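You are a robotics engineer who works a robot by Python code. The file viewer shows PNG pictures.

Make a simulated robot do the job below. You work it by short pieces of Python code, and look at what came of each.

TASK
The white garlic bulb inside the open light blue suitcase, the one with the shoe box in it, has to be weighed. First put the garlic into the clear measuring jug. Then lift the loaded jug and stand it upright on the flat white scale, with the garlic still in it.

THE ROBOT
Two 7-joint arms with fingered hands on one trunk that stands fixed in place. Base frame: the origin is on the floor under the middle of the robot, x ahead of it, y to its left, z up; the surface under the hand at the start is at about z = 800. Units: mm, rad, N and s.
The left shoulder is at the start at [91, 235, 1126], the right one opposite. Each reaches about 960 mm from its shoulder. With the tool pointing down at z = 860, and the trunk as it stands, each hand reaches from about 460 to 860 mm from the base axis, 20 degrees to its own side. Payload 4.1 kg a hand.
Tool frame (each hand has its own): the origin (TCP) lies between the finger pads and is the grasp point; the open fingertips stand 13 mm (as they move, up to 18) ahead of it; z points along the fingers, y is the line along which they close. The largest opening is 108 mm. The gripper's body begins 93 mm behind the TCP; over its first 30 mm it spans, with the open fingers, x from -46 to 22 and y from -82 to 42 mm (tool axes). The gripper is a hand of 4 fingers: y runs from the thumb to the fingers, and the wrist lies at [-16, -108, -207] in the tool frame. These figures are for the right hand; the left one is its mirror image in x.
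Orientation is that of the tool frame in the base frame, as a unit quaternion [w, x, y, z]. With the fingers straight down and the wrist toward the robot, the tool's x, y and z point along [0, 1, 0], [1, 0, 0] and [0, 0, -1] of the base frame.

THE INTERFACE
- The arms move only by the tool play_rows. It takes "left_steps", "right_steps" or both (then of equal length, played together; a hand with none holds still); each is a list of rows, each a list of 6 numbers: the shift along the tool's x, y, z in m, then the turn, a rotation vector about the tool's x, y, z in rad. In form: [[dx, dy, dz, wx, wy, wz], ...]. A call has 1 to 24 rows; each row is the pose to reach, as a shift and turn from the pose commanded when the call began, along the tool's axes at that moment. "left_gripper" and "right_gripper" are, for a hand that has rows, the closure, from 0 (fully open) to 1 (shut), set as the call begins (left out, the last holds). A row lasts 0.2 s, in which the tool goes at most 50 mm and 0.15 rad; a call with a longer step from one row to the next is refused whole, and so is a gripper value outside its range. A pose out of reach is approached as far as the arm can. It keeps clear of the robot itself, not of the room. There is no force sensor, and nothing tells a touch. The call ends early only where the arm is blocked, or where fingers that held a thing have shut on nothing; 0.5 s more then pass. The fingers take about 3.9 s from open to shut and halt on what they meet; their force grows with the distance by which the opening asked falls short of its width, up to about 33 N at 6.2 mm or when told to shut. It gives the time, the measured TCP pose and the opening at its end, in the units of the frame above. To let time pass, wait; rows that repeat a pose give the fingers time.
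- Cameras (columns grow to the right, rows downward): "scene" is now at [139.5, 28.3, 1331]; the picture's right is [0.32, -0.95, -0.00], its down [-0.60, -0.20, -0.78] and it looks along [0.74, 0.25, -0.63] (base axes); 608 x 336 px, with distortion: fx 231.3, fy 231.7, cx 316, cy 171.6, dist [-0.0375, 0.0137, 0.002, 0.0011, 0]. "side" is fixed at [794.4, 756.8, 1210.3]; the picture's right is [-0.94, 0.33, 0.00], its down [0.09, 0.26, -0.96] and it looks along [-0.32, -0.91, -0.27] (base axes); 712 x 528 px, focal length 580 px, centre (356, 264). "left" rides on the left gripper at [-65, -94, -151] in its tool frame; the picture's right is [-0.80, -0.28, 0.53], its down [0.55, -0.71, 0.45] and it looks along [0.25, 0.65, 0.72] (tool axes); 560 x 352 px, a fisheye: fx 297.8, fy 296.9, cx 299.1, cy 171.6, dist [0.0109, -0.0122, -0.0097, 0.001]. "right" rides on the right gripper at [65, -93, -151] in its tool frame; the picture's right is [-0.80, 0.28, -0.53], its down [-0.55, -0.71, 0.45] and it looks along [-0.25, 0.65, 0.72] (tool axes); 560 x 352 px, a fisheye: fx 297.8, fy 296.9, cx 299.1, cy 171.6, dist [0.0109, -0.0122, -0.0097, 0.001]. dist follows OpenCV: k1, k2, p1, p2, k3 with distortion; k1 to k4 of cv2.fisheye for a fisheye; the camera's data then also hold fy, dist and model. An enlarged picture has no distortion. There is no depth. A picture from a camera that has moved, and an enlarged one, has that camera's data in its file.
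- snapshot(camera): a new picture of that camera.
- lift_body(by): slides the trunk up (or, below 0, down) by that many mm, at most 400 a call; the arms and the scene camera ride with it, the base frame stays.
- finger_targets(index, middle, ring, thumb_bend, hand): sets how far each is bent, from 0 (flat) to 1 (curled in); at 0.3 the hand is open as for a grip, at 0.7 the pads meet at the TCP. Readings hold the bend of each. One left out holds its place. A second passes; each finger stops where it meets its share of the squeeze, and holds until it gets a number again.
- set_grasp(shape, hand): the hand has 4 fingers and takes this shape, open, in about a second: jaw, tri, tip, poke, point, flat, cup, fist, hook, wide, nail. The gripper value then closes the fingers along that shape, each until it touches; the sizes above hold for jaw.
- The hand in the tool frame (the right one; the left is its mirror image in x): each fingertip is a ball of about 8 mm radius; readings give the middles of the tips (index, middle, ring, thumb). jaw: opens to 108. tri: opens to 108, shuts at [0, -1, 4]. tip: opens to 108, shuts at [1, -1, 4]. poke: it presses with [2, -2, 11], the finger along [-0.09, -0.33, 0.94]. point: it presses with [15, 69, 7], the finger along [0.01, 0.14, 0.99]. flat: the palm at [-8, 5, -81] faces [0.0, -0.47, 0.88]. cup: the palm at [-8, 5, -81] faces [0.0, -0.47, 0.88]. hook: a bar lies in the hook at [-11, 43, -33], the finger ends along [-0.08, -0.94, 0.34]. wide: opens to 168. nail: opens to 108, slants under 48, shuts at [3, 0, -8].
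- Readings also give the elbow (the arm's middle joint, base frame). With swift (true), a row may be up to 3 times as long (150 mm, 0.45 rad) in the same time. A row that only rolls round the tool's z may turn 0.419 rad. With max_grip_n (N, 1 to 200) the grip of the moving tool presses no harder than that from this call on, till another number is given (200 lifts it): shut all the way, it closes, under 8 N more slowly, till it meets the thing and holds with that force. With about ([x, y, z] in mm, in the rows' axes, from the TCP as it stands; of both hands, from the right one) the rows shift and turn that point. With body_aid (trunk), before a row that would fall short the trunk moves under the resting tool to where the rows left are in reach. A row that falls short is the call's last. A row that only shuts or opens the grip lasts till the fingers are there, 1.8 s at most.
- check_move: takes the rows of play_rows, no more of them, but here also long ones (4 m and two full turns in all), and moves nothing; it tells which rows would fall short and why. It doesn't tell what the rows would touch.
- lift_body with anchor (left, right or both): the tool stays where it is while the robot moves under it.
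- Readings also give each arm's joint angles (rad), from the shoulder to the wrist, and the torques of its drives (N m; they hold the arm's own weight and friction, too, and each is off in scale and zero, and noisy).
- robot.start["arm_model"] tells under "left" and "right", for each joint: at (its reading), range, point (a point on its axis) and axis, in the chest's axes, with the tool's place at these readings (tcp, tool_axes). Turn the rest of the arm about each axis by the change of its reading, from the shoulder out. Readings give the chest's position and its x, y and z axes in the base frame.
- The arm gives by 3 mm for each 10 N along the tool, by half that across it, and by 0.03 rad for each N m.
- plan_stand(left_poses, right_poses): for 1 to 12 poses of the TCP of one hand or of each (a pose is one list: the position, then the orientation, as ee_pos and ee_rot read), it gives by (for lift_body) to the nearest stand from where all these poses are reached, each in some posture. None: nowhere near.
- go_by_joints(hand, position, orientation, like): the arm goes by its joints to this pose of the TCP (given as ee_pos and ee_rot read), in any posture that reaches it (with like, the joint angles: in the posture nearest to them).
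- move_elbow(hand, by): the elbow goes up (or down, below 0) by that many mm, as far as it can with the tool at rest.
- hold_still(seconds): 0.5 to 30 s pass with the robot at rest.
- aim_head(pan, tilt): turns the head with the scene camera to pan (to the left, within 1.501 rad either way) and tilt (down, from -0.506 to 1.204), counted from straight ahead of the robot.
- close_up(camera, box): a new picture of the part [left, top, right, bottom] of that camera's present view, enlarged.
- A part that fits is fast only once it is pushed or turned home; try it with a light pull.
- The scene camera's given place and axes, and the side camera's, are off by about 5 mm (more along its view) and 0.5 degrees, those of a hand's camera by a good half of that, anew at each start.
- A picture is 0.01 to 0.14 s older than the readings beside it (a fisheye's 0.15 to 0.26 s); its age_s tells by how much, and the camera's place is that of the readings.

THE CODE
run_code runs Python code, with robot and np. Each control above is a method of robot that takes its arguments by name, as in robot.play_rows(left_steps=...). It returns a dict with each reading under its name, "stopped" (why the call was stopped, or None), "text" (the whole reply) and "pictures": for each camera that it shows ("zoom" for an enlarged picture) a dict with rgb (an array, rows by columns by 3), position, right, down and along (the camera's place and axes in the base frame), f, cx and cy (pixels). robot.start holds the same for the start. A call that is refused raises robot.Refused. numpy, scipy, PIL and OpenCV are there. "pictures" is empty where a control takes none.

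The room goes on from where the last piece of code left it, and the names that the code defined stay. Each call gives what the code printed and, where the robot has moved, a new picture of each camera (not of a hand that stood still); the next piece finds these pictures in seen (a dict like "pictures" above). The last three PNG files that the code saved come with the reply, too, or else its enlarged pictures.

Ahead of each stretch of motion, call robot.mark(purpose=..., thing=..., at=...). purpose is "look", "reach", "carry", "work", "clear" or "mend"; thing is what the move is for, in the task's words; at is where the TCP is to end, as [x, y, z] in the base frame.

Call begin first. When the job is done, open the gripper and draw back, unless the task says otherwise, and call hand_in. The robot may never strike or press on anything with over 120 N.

Request:
begin()

```text
The code runs in /workdir/runs/start0.
time_s: 0.0
left_ee_pos: [622.7, 260.1, 1160.3]
left_ee_rot: [-0.001, 0.706, 0.708, -0.001]
left_grip_width: 107.8
left_shape: jaw
left_bend: [0.3, 0.3, 0.3, 0.3]
left_fingertips: [[-8.8, 61.1, 4.4], [10.3, 61.7, 3.5], [28.1, 61.8, 0.1], [7.1, -61.3, 1.6]]
left_joint angles: [1.272, 1.084, -0.496, 2.046, 1.255, -1.878, 1.031]
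left_joint torques: [19.97, 9.73, 6.58, -1.16, -1.45, 0.5, 0.02]
left_elbow: [368.8, 501.9, 1149.6]
right_ee_pos: [613.5, -278.7, 1226.5]
right_ee_rot: [-0.001, 0.708, 0.707, -0.001]
right_grip_width: 107.9
right_shape: jaw
right_bend: [0.3, 0.3, 0.3, 0.3]
right_fingertips: [[8.6, 61.2, 3.5], [-10.2, 62.2, 3.9], [-27.7, 61.1, 0.1], [-6.5, -60.9, 2.1]]
right_joint angles: [1.428, 1.152, -0.525, 1.941, 1.375, -1.897, 0.977]
right_joint torques: [18.25, 4.51, 8.02, -1.57, -1.28, 0.28, 0.03]
right_elbow: [356.7, -501.6, 1201.5]
trunk travel left (down, up): [-618.0, 322.0]
chest position: [4.8, 0.2, 1110.4]
chest axes: [[1.0, -0.0002, -0.0042], [0.0002, 1.0, 0.0], [0.0042, 0.0, 1.0]]
head pan, tilt: [0.326, 0.675]
at 0 s; pictures: scene, right, left, side
```

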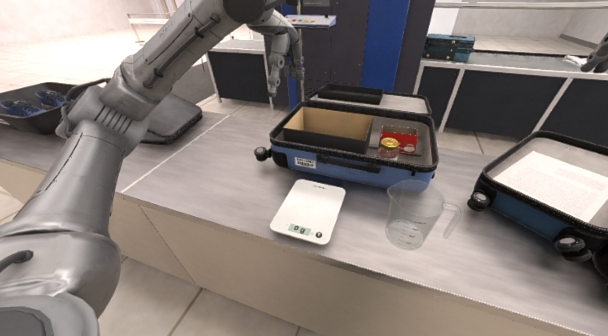

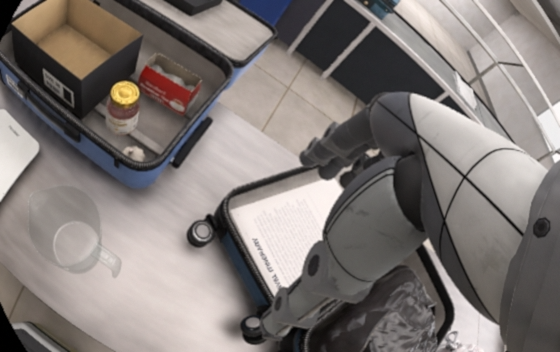

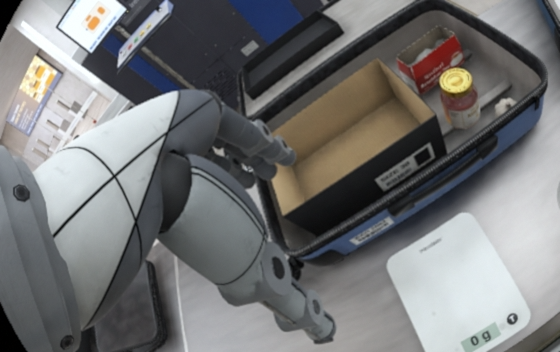

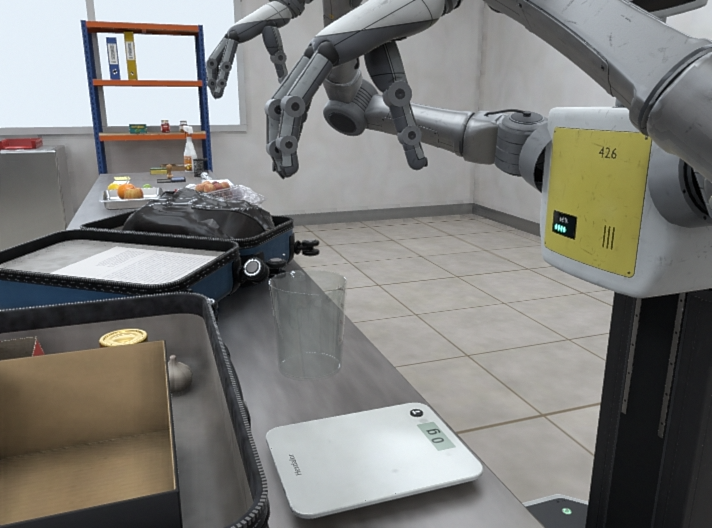

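```python
import numpy as np, cv2
from PIL import Image
S=robot.start
print(S.keys())
for k,p in S['pictures'].items():
    print(k,{kk:(vv if kk!='rgb' else vv.shape) for kk,vv in p.items()})
print(S['arm_model'])
z1=robot.close_up(camera='side',box=[130,310,250,420])
z2=robot.close_up(camera='right',box=[80,90,200,190])
z3=robot.close_up(camera='left',box=[440,50,560,150])
for z in (z1,z2,z3):
    print({kk:(vv if kk!='rgb' else vv.shape) for kk,vv in z['pictures']['zoom'].items()})
```

```text
dict_keys(['stopped', 'text', 'time_s', 'left_ee_pos', 'left_ee_rot', 'left_grip_width', 'left_shape', 'left_bend', 'left_fingertips', 'left_joint angles', 'left_joint torques', 'left_elbow', 'right_ee_pos', 'right_ee_rot', 'right_grip_width', 'right_shape', 'right_bend', 'right_fingertips', 'right_joint angles', 'right_joint torques', 'right_elbow', 'trunk travel left (down, up)', 'chest position', 'chest axes', 'head pan, tilt', 'pictures', 'arm_model'])
scene {'position': array([ 139.5,   28.3, 1331. ]), 'right': array([ 0.3202, -0.9473, -0.0014]), 'down': array([-0.5961, -0.2004, -0.7775]), 'along': array([ 0.7363,  0.2498, -0.6289]), 'f': 231.3, 'cx': 316.0, 'cy': 171.6, 'fy': 231.7, 'dist': array([-0.0375,  0.0137,  0.002 ,  0.0011,  0.    ]), 'model': 'radial', 'age_s': 0.035, 'rgb': (336, 608, 3)}
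right {'position': array([ 520. , -213.1, 1377.1]), 'right': array([ 0.2831, -0.7981,  0.532 ]), 'down': array([-0.7065, -0.5486, -0.4471]), 'along': array([ 0.6487, -0.2492, -0.7191]), 'f': 297.8, 'cx': 299.1, 'cy': 171.6, 'fy': 296.9, 'dist': array([ 0.0109, -0.0122, -0.0097,  0.001 ]), 'model': 'fisheye', 'age_s': 0.234, 'rgb': (352, 560, 3)}
left {'position': array([ 528.6,  194.6, 1310.6]), 'right': array([-0.283 , -0.7978, -0.5323]), 'down': array([-0.7053,  0.5492, -0.4483]), 'along': array([ 0.65  ,  0.2485, -0.7181]), 'f': 297.8, 'cx': 299.1, 'cy': 171.6, 'fy': 296.9, 'dist': array([ 0.0109, -0.0122, -0.0097,  0.001 ]), 'model': 'fisheye', 'age_s': 0.164, 'rgb': (352, 560, 3)}
side {'position': array([ 794.4,  756.8, 1210.3]), 'right': array([-0.9439,  0.3304,  0.    ]), 'down': array([ 0.0893,  0.2551, -0.9628]), 'along': array([-0.3181, -0.9087, -0.2702]), 'f': 579.8, 'cx': 356.0, 'cy': 264.0, 'age_s': 0.112, 'rgb': (528, 712, 3)}
{'left': {'at': [1.27165, 1.08437, -0.49602, 2.045, 1.25524, -1.87867, 1.03201], 'range': [[-1.15192, 2.96706], [-0.40143, 2.56563], [-2.56563, 2.56563], [0.03491, 2.51327], [-2.86234, 2.86234], [-2.00713, 2.00713], [-3.00197, 3.00197]], 'point': [[65.3, 165.7, 0.6], [86.0, 234.8, 15.3], [163.7, 319.3, 16.7], [363.2, 499.7, 39.3], [412.2, 426.2, 105.3], [502.7, 276.1, 260.0], [536.1, 276.2, 216.4]], 'axis': [[0.0012, -0.9553, -0.2955], [0.2908, -0.2824, 0.9142], [-0.6764, -0.7364, -0.0123], [0.4567, -0.4062, -0.7915], [-0.2052, 0.8176, -0.538], [-0.6812, -0.5141, -0.5213], [-0.6075, -0.0004, 0.7943]], 'slides': [False, False, False, False, False, False, False], 'tcp': [612.4, 260.0, 53.9], 'tool_axes': [[-0.0011, 1.0, -0.0004], [1.0, 0.0011, 0.0072], [0.0072, -0.0004, -1.0]]}, 'right': {'at': [1.4282, 1.15192, -0.52604, 1.94046, 1.37549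, -1.89752, 0.97791], 'range': [[-1.15192, 2.96706], [-0.40143, 2.56563], [-2.56563, 2.56563], [0.03491, 2.51327], [-2.86234, 2.86234], [-2.00713, 2.00713], [-3.00197, 3.00197]], 'point': [[65.3, -165.6, 0.6], [86.8, -233.7, 18.5], [161.6, -319.4, 34.1], [351.7, -502.1, 91.6], [400.3, -434.8, 164.2], [493.9, -294.9, 326.4], [527.3, -294.9, 282.7]], 'axis': [[-0.0012, -0.9553, 0.2955], [-0.1381, -0.2926, -0.9462], [0.6513, -0.7465, 0.1358], [-0.5759, -0.3699, 0.7291], [0.2254, 0.7854, 0.5765], [0.6591, -0.5587, 0.5035], [0.6072, 0.0003, -0.7945]], 'slides': [False, False, False, False, False, False, False], 'tcp': [603.5, -278.6, 120.2], 'tool_axes': [[-0.0003, 1.0, 0.0002], [1.0, 0.0003, 0.0068], [0.0068, 0.0002, -1.0]]}}
{'position': array([ 794.4,  756.8, 1210.3]), 'right': array([-0.9439,  0.3304,  0.    ]), 'down': array([ 0.0893,  0.2551, -0.9628]), 'along': array([-0.3181, -0.9087, -0.2702]), 'f': 2783.2, 'cx': 1152.8, 'cy': -220.8, 'age_s': 0.112, 'rgb': (528, 712, 3)}
{'position': array([ 520. , -213.1, 1377.1]), 'right': array([ 0.2831, -0.7981,  0.532 ]), 'down': array([-0.7065, -0.5486, -0.4471]), 'along': array([ 0.6487, -0.2492, -0.7191]), 'f': 947.4, 'cx': 887.4, 'cy': 409.3, 'age_s': 0.234, 'rgb': (560, 560, 3)}
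{'position': array([ 528.6,  194.6, 1310.6]), 'right': array([-0.283 , -0.7978, -0.5323]), 'down': array([-0.7053,  0.5492, -0.4483]), 'along': array([ 0.65  ,  0.2485, -0.7181]), 'f': 679.4, 'cx': -348.1, 'cy': 518.7, 'age_s': 0.164, 'rgb': (560, 560, 3)}
at 0 s; pictures: 002_zoom.png, 003_zoom.png, 004_zoom.png
```

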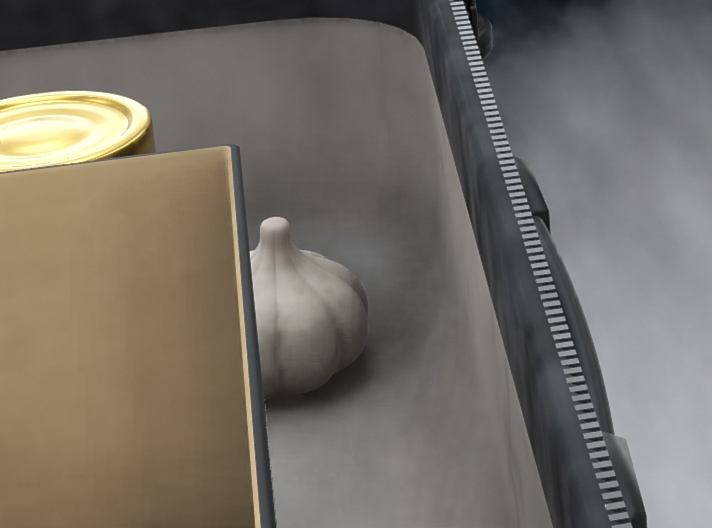

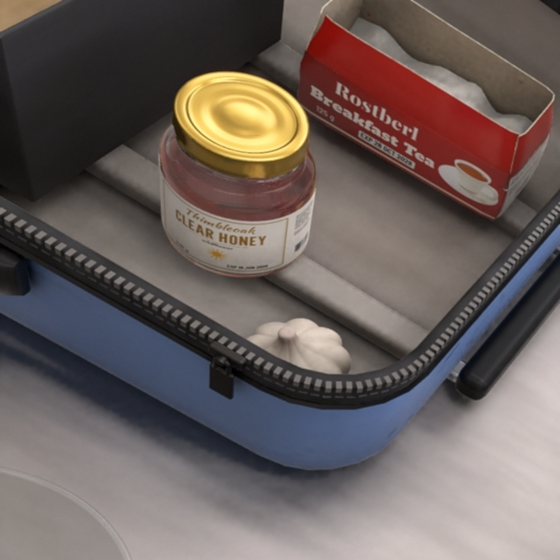

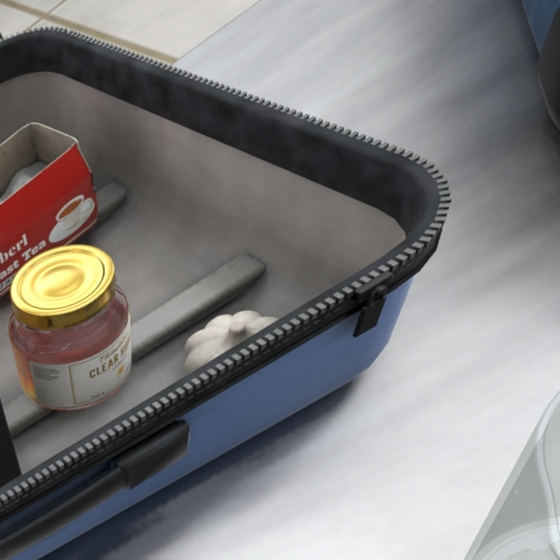

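```python
from scipy.spatial.transform import Rotation as Rot
def ray(p,u,v):
    fx=p['f']; fy=p.get('fy',fx)
    K=np.array([[fx,0,p['cx']],[0,fy,p['cy']],[0,0,1.]])
    m=p.get('model')
    pt=np.array([[[u,v]]],float)
    if m=='fisheye': x,y=cv2.fisheye.undistortPoints(pt,K,np.array(p['dist'],float))[0,0]
    elif m=='radial': x,y=cv2.undistortPoints(pt,K,np.array(p['dist'],float))[0,0]
    else: x,y=(u-p['cx'])/fx,(v-p['cy'])/fy
    d=x*np.array(p['right'])+y*np.array(p['down'])+np.array(p['along'])
    return np.array(p['position'],float),d/np.linalg.norm(d)
def proj(p,P):
    P=np.atleast_2d(np.array(P,float))-p['position']
    C=np.stack([P@p['right'],P@p['down'],P@p['along']],1)
    fx=p['f']; fy=p.get('fy',fx)
    K=np.array([[fx,0,p['cx']],[0,fy,p['cy']],[0,0,1.]])
    m=p.get('model')
    if m=='fisheye':
        r=np.hypot(C[:,0],C[:,1]); th=np.arctan2(r,C[:,2]); k=p['dist']
        td=th*(1+k[0]*th**2+k[1]*th**4+k[2]*th**6+k[3]*th**8)
        return np.stack([fx*td*C[:,0]/r+p['cx'],fy*td*C[:,1]/r+p['cy']],1)
    if m=='radial': return cv2.projectPoints(C,np.zeros(3),np.zeros(3),K,np.array(p['dist'],float))[0][:,0]
    return np.stack([fx*C[:,0]/C[:,2]+p['cx'],fy*C[:,1]/C[:,2]+p['cy']],1)
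def tri(*obs):
    A=np.zeros((3,3));b=np.zeros(3);rs=[ray(*o) for o in obs]
    for o,d in rs:
        M=np.eye(3)-np.outer(d,d);A+=M;b+=M@o
    X=np.linalg.solve(A,b)
    return X.round(1),[round(float(np.linalg.norm(np.cross(X-o,d))),1) for o,d in rs]
def onz(p,u,v,z):
    o,d=ray(p,u,v);return (o+d*(z-o[2])/d[2]).round(1)
Z1,Z2,Z3=[z['pictures']['zoom'] for z in (z1,z2,z3)]
print('garlic tip',tri((Z1,275,220),(Z2,287,332),(Z3,238,325)))
print('honey lid',tri((Z1,45,128),(Z2,241,113),(Z3,62,280)))
print('zip',tri((Z2,221,362),(Z3,380,291)))
def zoom(c,box): return robot.close_up(camera=c,box=box)['pictures']['zoom']
J1=zoom('side',[240,250,400,390]);J2=zoom('right',[10,170,140,300]);J3=zoom('scene',[370,165,480,265])
```

```text
garlic tip (array([789.4, -60.5, 856.9]), [1.7, 1.3, 2.5])
honey lid (array([845.8,  10.3, 923.3]), [2.3, 1.4, 2.7])
zip (array([723.8, -70.7, 928.4]), [0.6, 0.6])
at 0 s; pictures: 005_zoom.png, 006_zoom.png, 007_zoom.png
```

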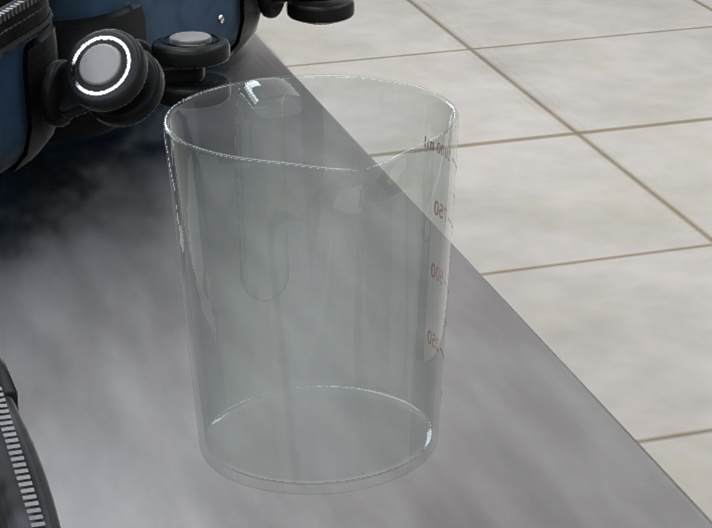

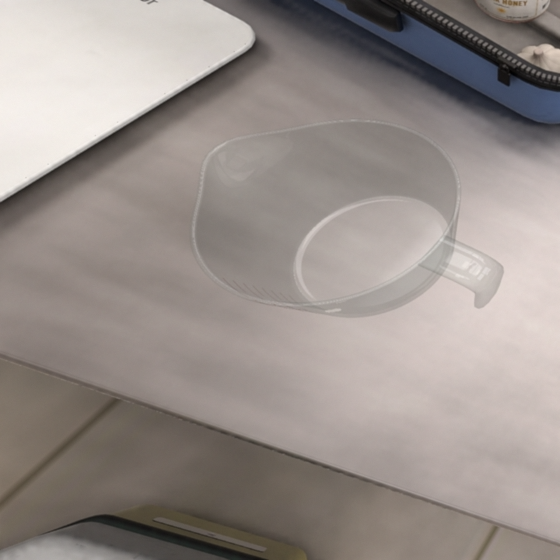

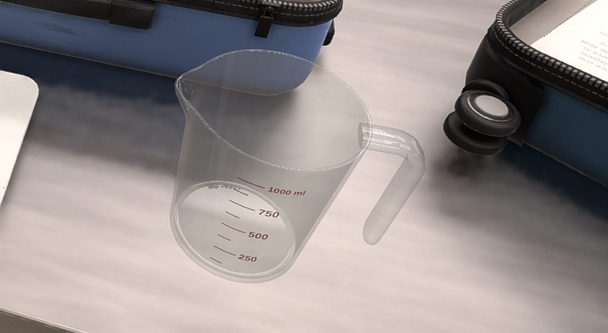

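```python
C1=zoom('side',[255,385,495,528]);C2=zoom('left',[375,200,545,352]);C3=zoom('scene',[260,170,360,255])
```

```text
at 0 s; pictures: 008_zoom.png, 009_zoom.png, 010_zoom.png
```

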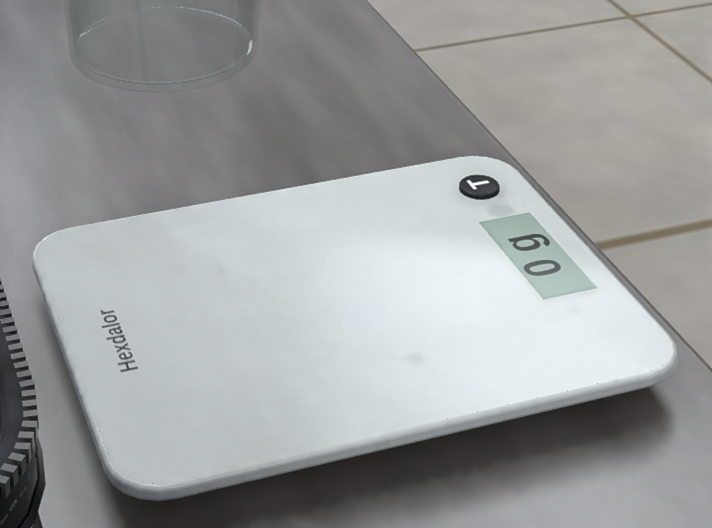

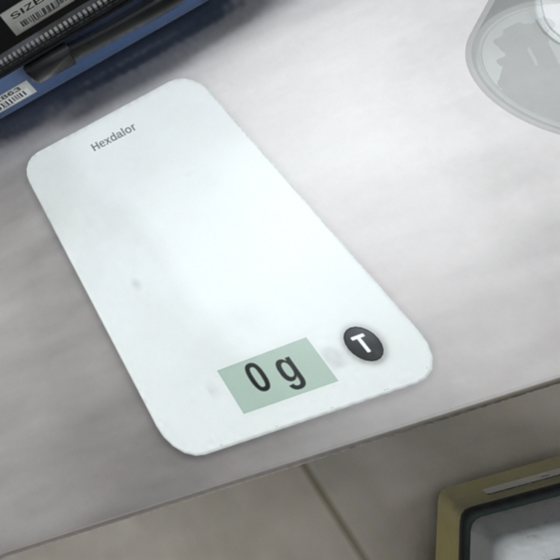

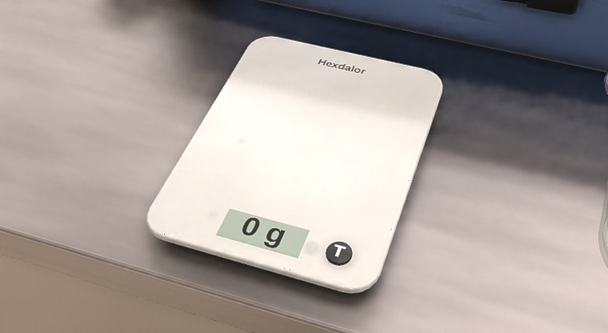

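```python
print('T',tri((C1,479,185),(C2,363,343),(C3,339,251)))
print('disp TL',tri((C1,544,299),(C2,217,370),(C3,229,209)))
print('disp TR',tri((C1,479,222),(C2,306,337),(C3,309,230)))
print('disp BL',tri((C1,597,288),(C2,243,414),(C3,216,235)))
print('disp BR',tri((C1,529,212),(C2,338,381),(C3,298,258)))
print('spot',tri((C1,416,357),(C2,136,284),(C3,240,141)))
print('H',tri((C1,128,368),(C2,94,148),(C3,320,62)))
zs=822
for n,p,pts in [('C1',C1,[(25,237),(492,150),(692,368),(122,502)]),('C2',C2,[(20,160),(190,70),(444,370),(178,465)]),('C3',C3,[(255,32),(447,72),(372,296),(140,230)])]:
    q=np.array([onz(p,u,v,zs) for u,v in pts]);print(n,q,q.mean(0))
print('spout',tri((J1,368,169),(J2,206,158),(J3,177,81)))
print('handle end',tri((J1,264,296),(J3,371,241)))
from scipy.optimize import least_squares
def fitcircle(obs,x0):
    def res(x):
        r=[]
        for p,pts in obs:
            t=np.linspace(0,2*np.pi,1440)
            Q=proj(p,np.stack([x[0]+x[3]*np.cos(t),x[1]+x[3]*np.sin(t),x[2]+0*t],1))
            for u,v in pts:
                d=np.hypot(Q[:,0]-u,Q[:,1]-v);i=d.argmin()
                a=Q[i-1] if i>0 else Q[-2];b=Q[(i+1)%1440];n=np.array([-(b-a)[1],(b-a)[0]]);n/=np.linalg.norm(n)
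                r.append(n@(np.array([u,v])-Q[i])/p['f']*np.linalg.norm(x[:3]-p['position']))
        return np.array(r)
    s=least_squares(res,np.array(x0,float),diff_step=1e-3);return s.x.round(1),np.abs(s.fun).max().round(1)
print('rim',fitcircle([(J1,[(165,122),(200,92),(320,75),(420,88),(458,114),(200,150),(440,137)]),(J2,[(350,120),(420,137),(460,190),(440,245),(380,288),(310,305),(240,293)]),(J3,[(255,50),(320,67),(360,103),(371,135),(345,166),(300,173),(250,157)])],[540,-80,950,58]))
print('base',fitcircle([(J1,[(320,494),(230,478),(420,470),(200,447),(438,440)]),(J3,[(235,283),(200,267),(175,235),(270,278),(292,258)]),(J2,[(350,317),(400,306),(435,278)])],[540,-80,800,48]))
```

```text
T (array([494.7, 141.7, 816.6]), [0.8, 1.4, 1.1])
disp TL (array([506.2, 227.7, 814.6]), [1.4, 1.9, 1.8])
disp TR (array([506.3, 167.3, 814.8]), [1.1, 1.5, 1.2])
disp BL (array([482.3, 227.7, 814.6]), [1.5, 2.3, 1.9])
disp BR (array([482.3, 167. , 814.6]), [1.3, 1.9, 1.5])
spot (array([568.8, 245.7, 814.9]), [1.4, 1.9, 1.9])
H (array([672.4, 216.7, 815.3]), [1.1, 1.8, 1.7])
C1 [[693.4 124.6 822. ]
 [479.8 122.7 822. ]
 [480.1 292.  822. ]
 [692.9 292.1 822. ]] [586.55 207.85 822.  ]
C2 [[692.6 281.7 822. ]
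 [691.3 114.1 822. ]
 [472.9 117.9 822. ]
 [471.  283.1 822. ]] [581.95 199.2  822.  ]
C3 [[681.8 278.8 822. ]
 [685.3 109.9 822. ]
 [464.3 108.8 822. ]
 [463.  274.4 822. ]] [573.6   192.975 822.   ]
spout (array([577.3,  -3.4, 945.2]), [2.3, 2.8, 3.0])
handle end (array([ 580.7, -174.8,  826.1]), [0.0, 0.0])
rim (array([581.7, -73.8, 943.5,  59.2]), np.float64(4.8))
base (array([581. , -73.5, 797.9,  48.8]), np.float64(4.9))
at 0 s; pictures: none, as the robot has not moved
```

```python
R1=zoom('right',[0,0,260,220]);L1=zoom('left',[330,0,560,220])
def ortho(p,z,xr,yr,s=2):
    xs=np.arange(xr[1],xr[0],-1/s);ys=np.arange(yr[1],yr[0],-1/s)
    X,Y=np.meshgrid(xs,ys,indexing='ij')
    Q=proj(p,np.stack([X.ravel(),Y.ravel(),np.full(X.size,z)],1)).astype(np.float32)
    im=cv2.remap(np.ascontiguousarray(p['rgb']),Q[:,0].reshape(X.shape),Q[:,1].reshape(X.shape),cv2.INTER_LINEAR)
    for x in range(int(np.ceil(xr[0]/50)*50),xr[1],50):
        r=int((xr[1]-x)*s);cv2.line(im,(0,r),(im.shape[1],r),(0,255,0),1);cv2.putText(im,str(x),(2,r-2),0,0.45,(255,255,0),1)
    for y in range(int(np.ceil(yr[0]/50)*50),yr[1],50):
        c=int((yr[1]-y)*s);cv2.line(im,(c,0),(c,im.shape[0]),(0,255,0),1);cv2.putText(im,str(y),(c+2,12),0,0.45,(255,255,0),1)
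    return im
a=ortho(R1,938,(680,1080),(-200,160),1.6);b=ortho(L1,938,(680,1080),(-200,160),1.6)
Image.fromarray(np.hstack([a,b])).save('o1.png')
Image.fromarray(np.hstack([R1['rgb'],L1['rgb']])).save('o2.png')
SS=zoom('side',[0,270,300,528])
Image.fromarray(np.hstack([ortho(SS,938,(680,1080),(-200,160),1.6)])).save('o3.png')
```

```text
at 0 s; pictures: o1.png, o2.png, o3.png
```

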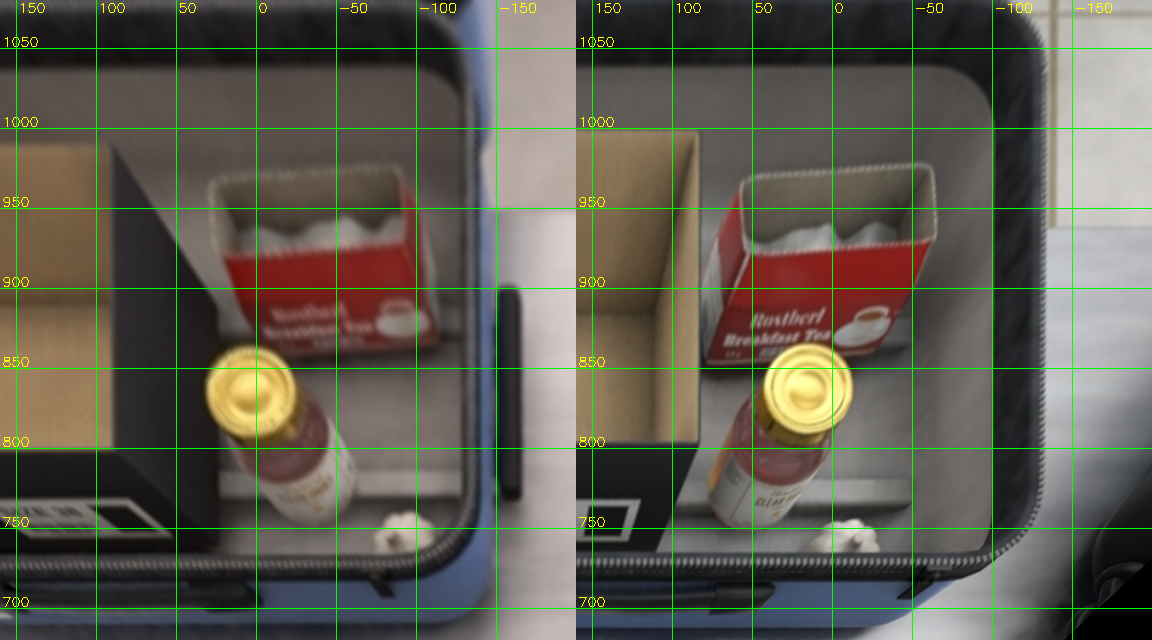

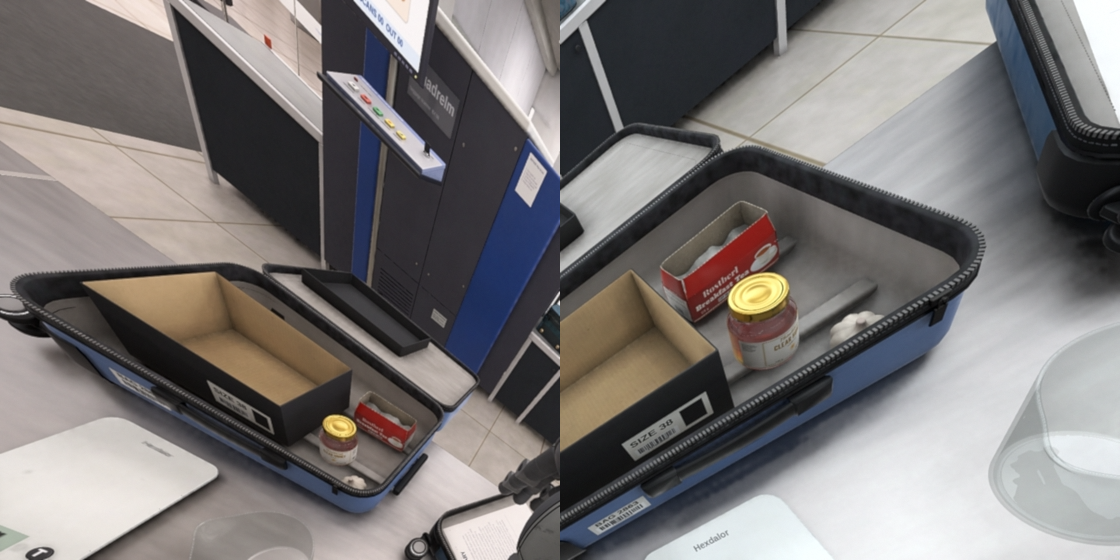

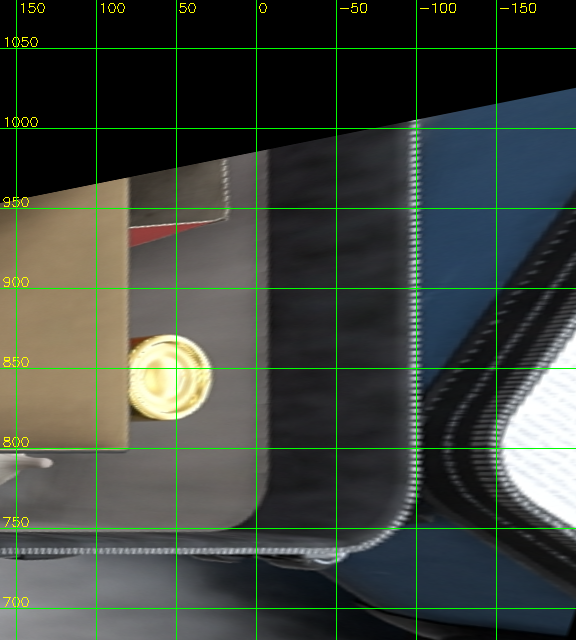

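```python
H1=zoom('side',[240,0,480,190])
H2=zoom('scene',[235,0,335,105])
H3=zoom('side',[190,0,340,110])
def pose(r,h):
    q=r[h+'_ee_rot'];return np.array(r[h+'_ee_pos'],float),Rot.from_quat([q[1],q[2],q[3],q[0]]).as_matrix()
pL,RL=pose(S,'left')
def toolview(p,P,R,x0=0,yr=(-140,110),zr=(-200,30),s=3):
    ys=np.arange(yr[0],yr[1],1/s);zs=np.arange(zr[0],zr[1],1/s)
    Z,Y=np.meshgrid(zs,ys,indexing='ij')
    W=np.stack([np.full(Y.size,x0),Y.ravel(),Z.ravel()],1)@R.T+P
    Q=proj(p,W).astype(np.float32)
    im=cv2.remap(np.ascontiguousarray(p['rgb']),Q[:,0].reshape(Y.shape),Q[:,1].reshape(Y.shape),cv2.INTER_LINEAR)
    for z in range(int(np.ceil(zr[0]/20)*20),zr[1],20):
        r=int((z-zr[0])*s);cv2.line(im,(0,r),(im.shape[1],r),(0,200,0),1);cv2.putText(im,str(z),(2,r-2),0,0.4,(255,0,0),1)
    for y in range(int(np.ceil(yr[0]/20)*20),yr[1],20):
        c=int((y-yr[0])*s);cv2.line(im,(c,0),(c,im.shape[0]),(0,200,0),1);cv2.putText(im,str(y),(c+2,12),0,0.4,(255,0,0),1)
    return im
Image.fromarray(toolview(H1,pL,RL,10)).save('o1.png')
Image.fromarray(H1['rgb']).save('o2.png')
Image.fromarray(H2['rgb']).resize((1216,666)).save('o3.png')
```

```text
at 0 s; pictures: o1.png, o2.png, o3.png
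```

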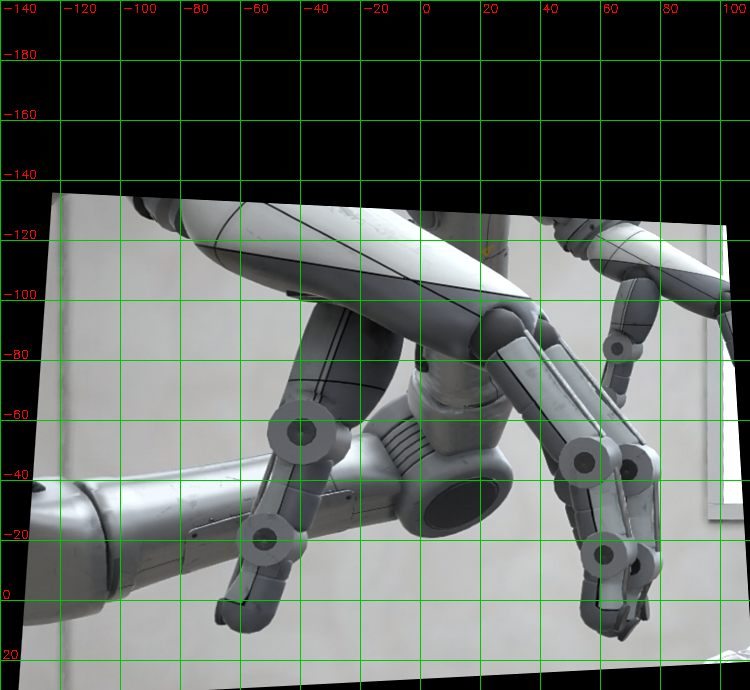

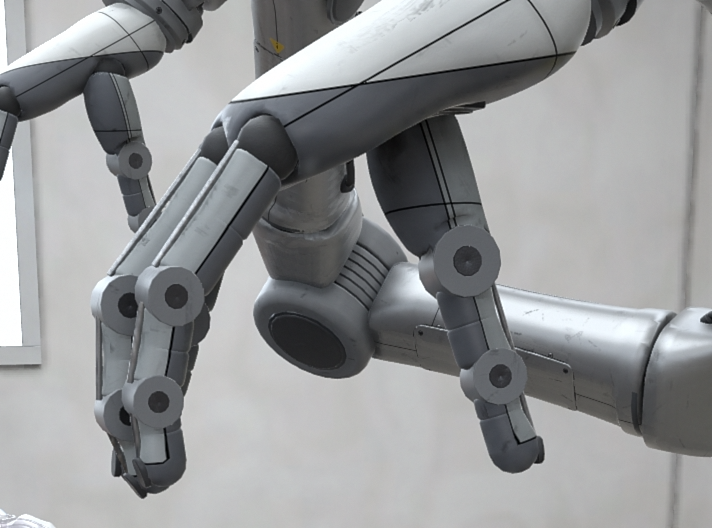

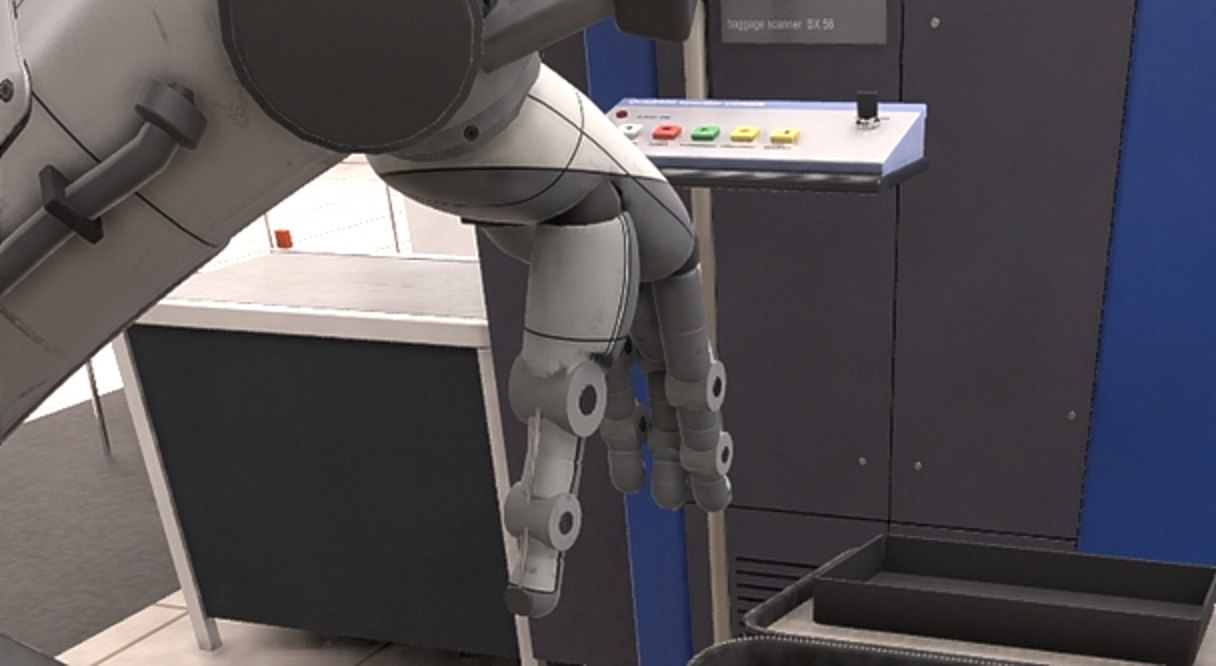

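```python
# small bundle adjustment of the four cameras
feat=[[('side',Z1,275,220),('right',Z2,287,332),('left',Z3,238,325)],
[('side',Z1,45,128),('right',Z2,241,113),('left',Z3,62,280)],
[('right',Z2,221,362),('left',Z3,380,291)],
[('side',C1,479,185),('left',C2,363,343),('scene',C3,339,251)],
[('side',C1,544,299),('left',C2,217,370),('scene',C3,229,209)],
[('side',C1,479,222),('left',C2,306,337),('scene',C3,309,230)],
[('side',C1,597,288),('left',C2,243,414),('scene',C3,216,235)],
[('side',C1,529,212),('left',C2,338,381),('scene',C3,298,258)],
[('side',C1,416,357),('left',C2,136,284),('scene',C3,240,141)],
[('side',C1,128,368),('left',C2,94,148),('scene',C3,320,62)],
[('side',J1,368,169),('right',J2,206,158),('scene',J3,177,81)]]
cams=['side','scene','left','right']
def corr(p,c):
    q=dict(p);Rc=Rot.from_rotvec(c[3:]).as_matrix();q['position']=p['position']+c[:3]
    for k in('right','down','along'):q[k]=Rc@p[k]
    return q
def res(x):
    c={n:x[6*i:6*i+6]*np.array([1,1,1,1e-3,1e-3,1e-3]) for i,n in enumerate(cams)};r=[]
    for j,f in enumerate(feat):
        X=x[24+3*j:27+3*j]
        for n,p,u,v in f:
            o,d=ray(corr(p,c[n]),u,v);r+=list(np.cross(X-o,d)/0.6)
    for i,n in enumerate(cams):
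        s=1 if i<2 else .6
        r+=list(x[6*i:6*i+3]/(3.5*s))+list(x[6*i+3:6*i+6]/(5.5*s))
    return np.array(r)
x0=np.concatenate([np.zeros(24)]+[tri(*[o[1:] for o in f])[0] for f in feat])
s=least_squares(res,x0);CC={n:s.x[6*i:6*i+6]*np.array([1,1,1,1e-3,1e-3,1e-3]) for i,n in enumerate(cams)}
print(s.x[:24].reshape(4,6).round(1));print(s.x[24:].reshape(-1,3).round(1),s.cost)
z1c,z2c,z3c=corr(Z1,CC['side']),corr(Z2,CC['right']),corr(Z3,CC['left'])
def eres(x):
    r=[]
    for p,pts in[(z1c,[(368,315),(360,280),(340,262),(360,355),(330,380),(290,397)]),(z2c,[(350,360),(340,337),(300,318),(262,325),(247,338)]),(z3c,[(185,355),(190,335),(215,316),(250,311),(275,318)])]:
        for u,v in pts:
            o,d=ray(p,u,v);sc=np.array([1,1,x[3]/x[4]]);o2=(o-x[:3])*sc;d2=d*sc;d2/=np.linalg.norm(d2)
            r.append(np.linalg.norm(np.cross(o2,d2))-x[3])
    return r
e=least_squares(eres,[789,-60,830,27,22]);print('garlic',e.x.round(1),np.round(e.fun,1))
for z in(926,929,932):
    print(z,'near',onz(z1c,530,230,z),onz(z2c,100,277,z),onz(z3c,190,388,z),'right',onz(z2c,500,260,z),onz(z3c,300,113,z))
print('inner near',onz(z1c,515,230,929),onz(z2c,105,262,929),onz(z3c,185,378,929),' inner right',onz(z2c,490,250,929),onz(z3c,297,122,929))
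print('rail',[onz(z3c,u,v,815) for u,v in[(240,257),(265,268),(140,315),(150,345)]],[onz(z2c,u,v,815) for u,v in[(320,265),(300,290),(410,320),(395,350)]])
j1,j2,j3=corr(J1,CC['side']),corr(J2,CC['right']),corr(J3,CC['scene'])
print('rim',fitcircle([(j1,[(165,122),(200,92),(320,75),(420,88),(458,114),(200,150),(440,137)]),(j2,[(350,120),(420,137),(460,190),(440,245),(380,288),(310,305),(240,293)]),(j3,[(255,50),(320,67),(360,103),(371,135),(345,166),(300,173),(250,157)])],[580,-74,945,58]))
print('base',fitcircle([(j1,[(320,494),(230,478),(420,470),(200,447),(438,440)]),(j3,[(235,283),(200,267),(175,235),(270,278),(292,258)]),(j2,[(350,317),(400,306),(435,278)])],[580,-74,800,48]))
print('handle',tri((j1,264,296),(j3,371,241)),tri((j2,500,268),(j3,418,143)))
```

```text
[[-1.5  2.7  1.5 -8.1 -2.2 -1.8]
 [ 1.  -1.1 -2.3 10.5 -3.4 -6.2]
 [-0.9 -1.3  0.6 -2.5  2.2  3.1]
 [ 1.1  0.7 -0.3  0.1  0.7 -3.2]]
[[786.8 -61.5 862.9]
 [843.3   8.6 928. ]
 [723.  -71.6 930.6]
 [493.2 141.3 823. ]
 [505.  226.5 820.5]
 [504.9 166.6 821. ]
 [481.2 226.7 820.5]
 [481.  166.4 820.9]
 [567.2 244.4 820.6]
 [670.2 215.3 820.9]
 [575.7  -4.1 950. ]] 12.090881171552764
garlic [790.2 -66.9 827.7  27.9  23.5] [ 0.2  0.4 -0.8  1.5 -0.1 -0.6 -1.1 -0.1 -0.2 -0.3 -0.7 -0.6  1.3  1.4
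  0.1 -0.3]
926 near [729.3 114.9 926. ] [731.4 -11.8 926. ] [732.7  14.2 926. ] right [ 856.2 -128.3  926. ] [ 850.1 -144.7  926. ]
929 near [730.  121.7 929. ] [730.  -13.1 929. ] [731.1  15.6 929. ] right [ 854.  -128.9  929. ] [ 847.6 -142.   929. ]
932 near [730.6 128.4 932. ] [728.6 -14.4 932. ] [729.5  17.  932. ] right [ 851.7 -129.4  932. ] [ 845.1 -139.4  932. ]
inner near [733.4 120.4 929. ] [737.1  -9.5 929. ] [737.8  13.  929. ]  inner right [ 855.9 -121.6  929. ] [ 843.2 -136.5  929. ]
rail [array([ 861.4, -129.3,  815. ]), array([ 842.3, -130.8,  815. ]), array([865.4, -58.1, 815. ]), array([838.3, -45. , 815. ])] [array([861.1, -32.5, 815. ]), array([839.3, -35.3, 815. ]), array([861.4, -91.8, 815. ]), array([837.8, -97.3, 815. ])]
rim (array([580.8, -73.8, 947.8,  58.7]), np.float64(7.3))
base (array([579. , -71.8, 804.6,  49. ]), np.float64(5.5))
handle (array([ 577. , -171.4,  833.4]), [3.0, 3.0]) (array([ 590.4, -170.1,  927.4]), [1.9, 1.9])
at 0 s; pictures: none, as the robot has not moved
```

```python
def hand_pts(w=72,left=True):
    t=(108-w)/108.;P=[]
    def seg(a,b,ra,rb,n=6):
        for s in np.linspace(0,1,n):P.append(list(np.array(a)*(1-s)+np.array(b)*s)+[ra*(1-s)+rb*s])
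    yt=w/2+8
    for xm,xt,dy,dz in[(-14,-9,-2,0),(14,10,0,0),(40,28,-3,-4)]:
        m=(xm,32+dy,-88);p=(xm*.55+xt*.45,68+dy-26*t,-44+dz/2+10*t);d=(xm*.2+xt*.8,69+dy/2-44*t,-12+dz+6*t);tp=(xt,yt,5+dz)
        seg(m,p,11,9.5);seg(p,d,9.5,9);seg(d,tp,9,8.5,4)
    seg((0,-20,-100),(2,-38+16*t,-56+3*t),17,14);seg((2,-38+16*t,-56+3*t),(4,-51+33*t,-20+2*t),13,10);seg((4,-51+33*t,-20+2*t),(7-8*t,-yt,4),10,8.5,4)
    for x in(-10,12,36):seg((x,28,-92),(x*.7+4,-60,-128),14,24,8)
    seg((16,-65,-140),(16,-108,-207),36,45)
    P.append([-65,-94,-151,25])
    P=np.array(P,float)
    if not left:P[:,0]*=-1
    return P
def env_d(W):
    x,y,z=W.T;D={}
    rc=45;qx=np.abs(x-(737+1085)/2)-((1085-737)/2-rc);qy=np.abs(y-(-124+420)/2)-((420+124)/2-rc)
    sd=np.hypot(np.maximum(qx,0),np.maximum(qy,0))+np.minimum(np.maximum(qx,qy),0)-rc
    h=np.abs(sd-7)-7;D['wall']=np.where(z>938,np.hypot(np.maximum(h,0),z-938),h)
    def cyl(cx,cy,r,zt):
        h=np.hypot(x-cx,y-cy)-r;return np.where(z>zt,np.hypot(np.maximum(h,0),z-zt),h)
    D['honey']=np.minimum(cyl(844,9,38,905),cyl(844,9,29,928))
    def box(lo,hi):
        q=np.maximum(np.array(lo)-W,W-np.array(hi));return np.linalg.norm(np.maximum(q,0),axis=1)+np.minimum(q.max(1),0)
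    D['shoe']=box((798,86,800),(995,400,941));D['tea']=box((945,-85,800),(1010,45,912))
    return D
def ori(yaw,ty=0,tx=0):
    # yaw: heading of tool y; ty: about tool x ; tx: about tool y (deg)
    R0=np.array([[0,1,0],[1,0,0],[0,0,-1.]]).T
    return Rot.from_euler('z',yaw,degrees=True).as_matrix()@R0@Rot.from_euler('XY',[ty,tx],degrees=True).as_matrix()
def clear(p,R,w=72):
    H=hand_pts(w);W=H[:,:3]@R.T+p
    return {k:round(float((v-H[:,3]).min()),1) for k,v in env_d(W).items()}
G=np.array([789,-63,831.]);out=[]
for yaw in range(-110,-15,5):
  best=[]
  for ty in range(-30,31,5):
    for tx in range(-30,31,5):
        R=ori(yaw,ty,tx);p=G-R@np.array([4,0,3]);c=clear(p,R)
        wr=p+R@np.array([16,-108,-207]);d=np.linalg.norm(wr-[91,235,1126])
        best.append((min(c.values())-0.1*abs(ty)-0.1*abs(tx),yaw,ty,tx,c,round(d),R[:,2].round(2)))
  best.sort(key=lambda a:-a[0]);print(best[0]);print('     upright',[b[4:6] for b in best if b[2]==0 and b[3]==0])
```

```text
(-4.6, -110, -10, 5, {'wall': -2.2, 'honey': -3.1, 'shoe': 22.3, 'tea': 97.6}, 766, array([ 0.02, -0.19, -0.98]))
     upright [({'wall': -11.9, 'honey': 3.7, 'shoe': 46.1, 'tea': 98.5}, 777)]
(-4.4, -105, -10, 5, {'wall': -2.9, 'honey': -2.9, 'shoe': 20.4, 'tea': 103.7}, 753, array([ 0.04, -0.19, -0.98]))
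     upright [({'wall': -10.8, 'honey': 5.9, 'shoe': 53.7, 'tea': 102.4}, 768)]
(-4.7, -100, -10, 5, {'wall': -3.2, 'honey': -2.3, 'shoe': 19.2, 'tea': 110.1}, 741, array([ 0.06, -0.19, -0.98]))
     upright [({'wall': -9.3, 'honey': 7.2, 'shoe': 52.6, 'tea': 106.7}, 759)]
(-3.9, -95, -10, 10, {'wall': -1.9, 'honey': 4.2, 'shoe': 19.6, 'tea': 127.3}, 711, array([ 0.16, -0.19, -0.97]))
     upright [({'wall': -8.3, 'honey': 7.3, 'shoe': 51.1, 'tea': 110.9}, 749)]
(-1.4, -90, -10, 5, {'wall': 0.1, 'honey': 0.7, 'shoe': 19.6, 'tea': 117.9}, 717, array([ 0.09, -0.17, -0.98]))
     upright [({'wall': -7.8, 'honey': 7.6, 'shoe': 50.1, 'tea': 109.6}, 740)]
(-1.6, -85, -10, 5, {'wall': -0.1, 'honey': 3.4, 'shoe': 22.6, 'tea': 116.1}, 705, array([ 0.1 , -0.16, -0.98]))
     upright [({'wall': -7.1, 'honey': 8.3, 'shoe': 49.6, 'tea': 107.1}, 731)]
(-2.9, -80, -10, 0, {'wall': 0.1, 'honey': -1.9, 'shoe': 20.1, 'tea': 107.6}, 710, array([ 0.03, -0.17, -0.98]))
     upright [({'wall': -7.7, 'honey': 9.0, 'shoe': 50.2, 'tea': 104.9}, 722)]
(-1.2, -75, -10, 0, {'wall': -0.2, 'honey': 1.1, 'shoe': 24.1, 'tea': 105.4}, 699, array([ 0.04, -0.17, -0.98]))
     upright [({'wall': -8.0, 'honey': 9.9, 'shoe': 51.7, 'tea': 102.7}, 713)]
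(-3.6, -70, -5, -5, {'wall': -2.6, 'honey': -1.3, 'shoe': 32.7, 'tea': 96.4}, 711, array([-0.05, -0.11, -0.99]))
     upright [({'wall': -7.8, 'honey': 11.3, 'shoe': 53.9, 'tea': 100.0}, 704)]
(-2.7, -65, -5, -5, {'wall': -1.7, 'honey': -0.1, 'shoe': 35.9, 'tea': 93.7}, 701, array([-0.04, -0.12, -0.99]))
     upright [({'wall': -7.1, 'honey': 12.9, 'shoe': 56.9, 'tea': 96.2}, 697)]
(-1.5, -60, -5, -5, {'wall': -0.5, 'honey': 1.6, 'shoe': 40.1, 'tea': 90.6}, 691, array([-0.03, -0.12, -0.99]))
     upright [({'wall': -6.0, 'honey': 13.8, 'shoe': 60.6, 'tea': 92.5}, 689)]
(-1.4, -55, -5, -5, {'wall': -0.4, 'honey': 3.3, 'shoe': 45.0, 'tea': 88.2}, 681, array([-0.02, -0.12, -0.99]))
     upright [({'wall': -4.5, 'honey': 15.1, 'shoe': 65.0, 'tea': 89.3}, 682)]
(-0.6, -50, 0, -5, {'wall': -0.1, 'honey': 5.9, 'shoe': 57.9, 'tea': 83.9}, 686, array([-0.07, -0.06, -1.  ]))
     upright [({'wall': -2.5, 'honey': 15.7, 'shoe': 69.7, 'tea': 86.9}, 676)]
(2.1, -45, 0, -5, {'wall': 2.6, 'honey': 6.3, 'shoe': 62.5, 'tea': 82.3}, 679, array([-0.06, -0.06, -1.  ]))
     upright [({'wall': -0.2, 'honey': 16.2, 'shoe': 73.2, 'tea': 85.0}, 671)]
(2.2, -40, 5, -5, {'wall': 3.2, 'honey': 7.2, 'shoe': 71.5, 'tea': 78.5}, 689, array([-0.12, -0.01, -0.99]))
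     upright [({'wall': -1.0, 'honey': 16.1, 'shoe': 77.2, 'tea': 83.7}, 666)]
(5.6, -35, 5, -5, {'wall': 6.8, 'honey': 6.6, 'shoe': 74.1, 'tea': 77.7}, 684, array([-0.12, -0.02, -0.99]))
     upright [({'wall': -1.9, 'honey': 15.7, 'shoe': 81.7, 'tea': 82.8}, 662)]
(4.9, -30, 5, 0, {'wall': 5.4, 'honey': 14.2, 'shoe': 88.9, 'tea': 79.2}, 676, array([-0.08,  0.04, -1.  ]))
     upright [({'wall': -2.5, 'honey': 12.2, 'shoe': 86.6, 'tea': 82.4}, 659)]
(3.9000000000000004, -25, 20, 0, {'wall': 5.9, 'honey': 14.4, 'shoe': 102.2, 'tea': 71.4}, 732, array([-0.31,  0.14, -0.94]))
     upright [({'wall': -2.9, 'honey': 8.7, 'shoe': 91.5, 'tea': 82.5}, 657)]
(4.3, -20, 30, 0, {'wall': 7.3, 'honey': 12.7, 'shoe': 110.2, 'tea': 63.6}, 772, array([-0.47,  0.17, -0.87]))
     upright [({'wall': -3.1, 'honey': 5.5, 'shoe': 95.5, 'tea': 83.1}, 656)]
at 0 s; pictures: none, as the robot has not moved
```

```python
from scipy.spatial.transform import Slerp
from scipy.interpolate import PchipInterpolator
last=S
def rows_for(poses,h='left',base=None):
    p0,R0=base if base is not None else pose(last,h)
    return [[float(v) for v in list(R0.T@(np.array(p)-p0)/1000)+list(Rot.from_matrix(R0.T@R).as_rotvec())] for p,R in poses]
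def quat(R):
    q=Rot.from_matrix(R).as_quat();return [float(q[3]),float(q[0]),float(q[1]),float(q[2])]
def ease(n):
    t=np.arange(1,n+1)/n;return 0.25*t+0.75*(t*t*(3-2*t))
def bez(P,s):
    P=[np.array(p,float) for p in P]
    while len(P)>1:P=[a*(1-s)+b*s for a,b in zip(P[:-1],P[1:])]
    return P[0]
def curve(ctrl,R0,R1,n,r0=0,r1=1):
    ss=np.linspace(0,1,400);Q=np.array([bez(ctrl,s) for s in ss]);L=np.r_[0,np.cumsum(np.linalg.norm(np.diff(Q,axis=0),axis=1))]
    sl=Slerp([0,1],Rot.from_matrix([R0,R1]));out=[]
    for e in ease(n):
        s=np.interp(e*L[-1],L,ss);out.append((bez(ctrl,s),sl(np.clip((e-r0)/(r1-r0),0,1)).as_matrix()))
    return out
def show(r,h='left'):
    print('t',r['time_s'],'stopped',r['stopped'])
    for k in('ee_pos','ee_rot','grip_width','bend','fingertips','joint angles','joint torques','elbow'):print(' ',k,np.array(r[h+'_'+k]).tolist())
    print('  chest',r['chest position'])
Rg=ori(-35,5,-3);pg=G-Rg@np.array([4,0,3]);print(pg,clear(pg,Rg,72))
for dz in(0,20,40,60,80,100,120):print(dz,clear(pg+[0,0,dz],Rg,72),clear(pg-Rg[:,2]*dz,Rg,72))
ph=pg-Rg[:,2]*165
c=robot.check_move(left_steps=rows_for([(ph,Rg),(pg,Rg),(ph,Rg),([581,-73,1000],ori(-35)),([581,-73,900],ori(-35)),([581,-73,980],ori(-35)),([590,198,980],ori(-20)),([590,198,940],ori(-20))]));print(c['text'])
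```

```text
[787.02772827 -66.30373549 834.19303555] {'wall': 5.5, 'honey': 10.4, 'shoe': 78.6, 'tea': 78.5}
0 {'wall': 5.5, 'honey': 10.4, 'shoe': 78.6, 'tea': 78.5} {'wall': 5.5, 'honey': 10.4, 'shoe': 78.6, 'tea': 78.5}
20 {'wall': 5.5, 'honey': 19.6, 'shoe': 85.1, 'tea': 78.5} {'wall': 5.4, 'honey': 19.2, 'shoe': 84.6, 'tea': 76.5}
40 {'wall': 5.5, 'honey': 29.1, 'shoe': 94.6, 'tea': 78.5} {'wall': 5.2, 'honey': 29.5, 'shoe': 93.7, 'tea': 74.4}
60 {'wall': 5.5, 'honey': 31.1, 'shoe': 106.5, 'tea': 80.3} {'wall': 5.1, 'honey': 31.4, 'shoe': 105.3, 'tea': 74.3}
80 {'wall': 7.3, 'honey': 31.2, 'shoe': 119.8, 'tea': 85.8} {'wall': 6.7, 'honey': 31.7, 'shoe': 118.8, 'tea': 77.9}
100 {'wall': 7.7, 'honey': 37.3, 'shoe': 122.7, 'tea': 91.7} {'wall': 9.3, 'honey': 37.6, 'shoe': 120.4, 'tea': 81.9}
120 {'wall': 14.1, 'honey': 44.1, 'shoe': 123.6, 'tea': 99.3} {'wall': 16.6, 'honey': 44.7, 'shoe': 120.7, 'tea': 88.4}
every row is in reach
left fingertips at the last pose, as now bent (base frame): [[643.0, 168.0, 936.0], [650.0, 186.0, 936.0], [656.0, 203.0, 940.0], [534.0, 225.0, 938.0]]
at 0 s; pictures: scene, side
```

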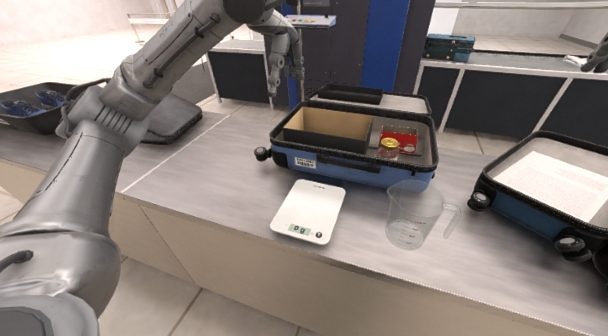

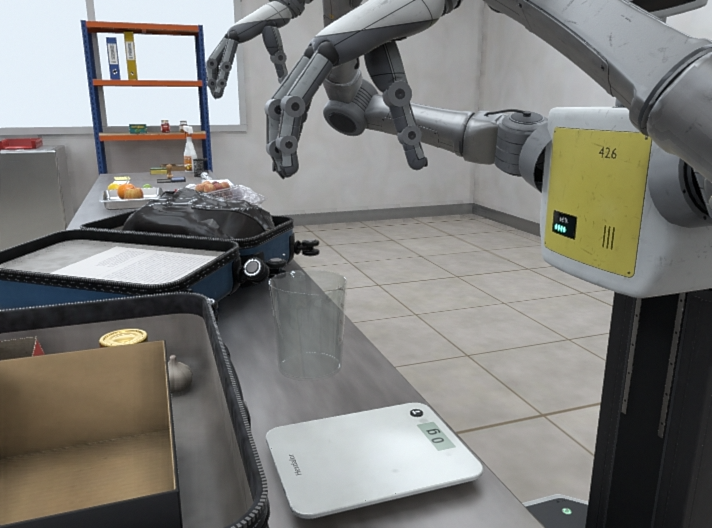

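```python
ph=pg+np.array([0,0,140.])
robot.mark(purpose='reach',thing='white garlic bulb',at=[float(v) for v in pg.round()])
path=curve([pL,[740,40,1120],ph+[0,0,110],ph],RL,Rg,16)
last=robot.play_rows(left_steps=rows_for(path),left_gripper=0.32);show(last)
```

```text
t 4.4 stopped None
  ee_pos [784.4, -66.9, 975.3]
  ee_rot [-0.028, 0.885, 0.463, -0.043]
  grip_width 72.9
  bend [0.43, 0.42, 0.43, 0.43]
  fingertips [[-8.0, 43.7, 4.1], [10.7, 45.2, 5.1], [27.3, 44.3, -0.4], [4.7, -43.5, 2.7]]
  joint angles [1.457, 0.337, -0.927, 1.141, 1.148, -1.302, 0.435]
  joint torques [28.54, 8.58, 6.53, 2.18, -1.27, 0.69, 0.02]
  elbow [474.4, 229.3, 1103.6]
  chest [5.3, -1.3, 1111.4]
at 4 s; pictures: scene, left, side
```

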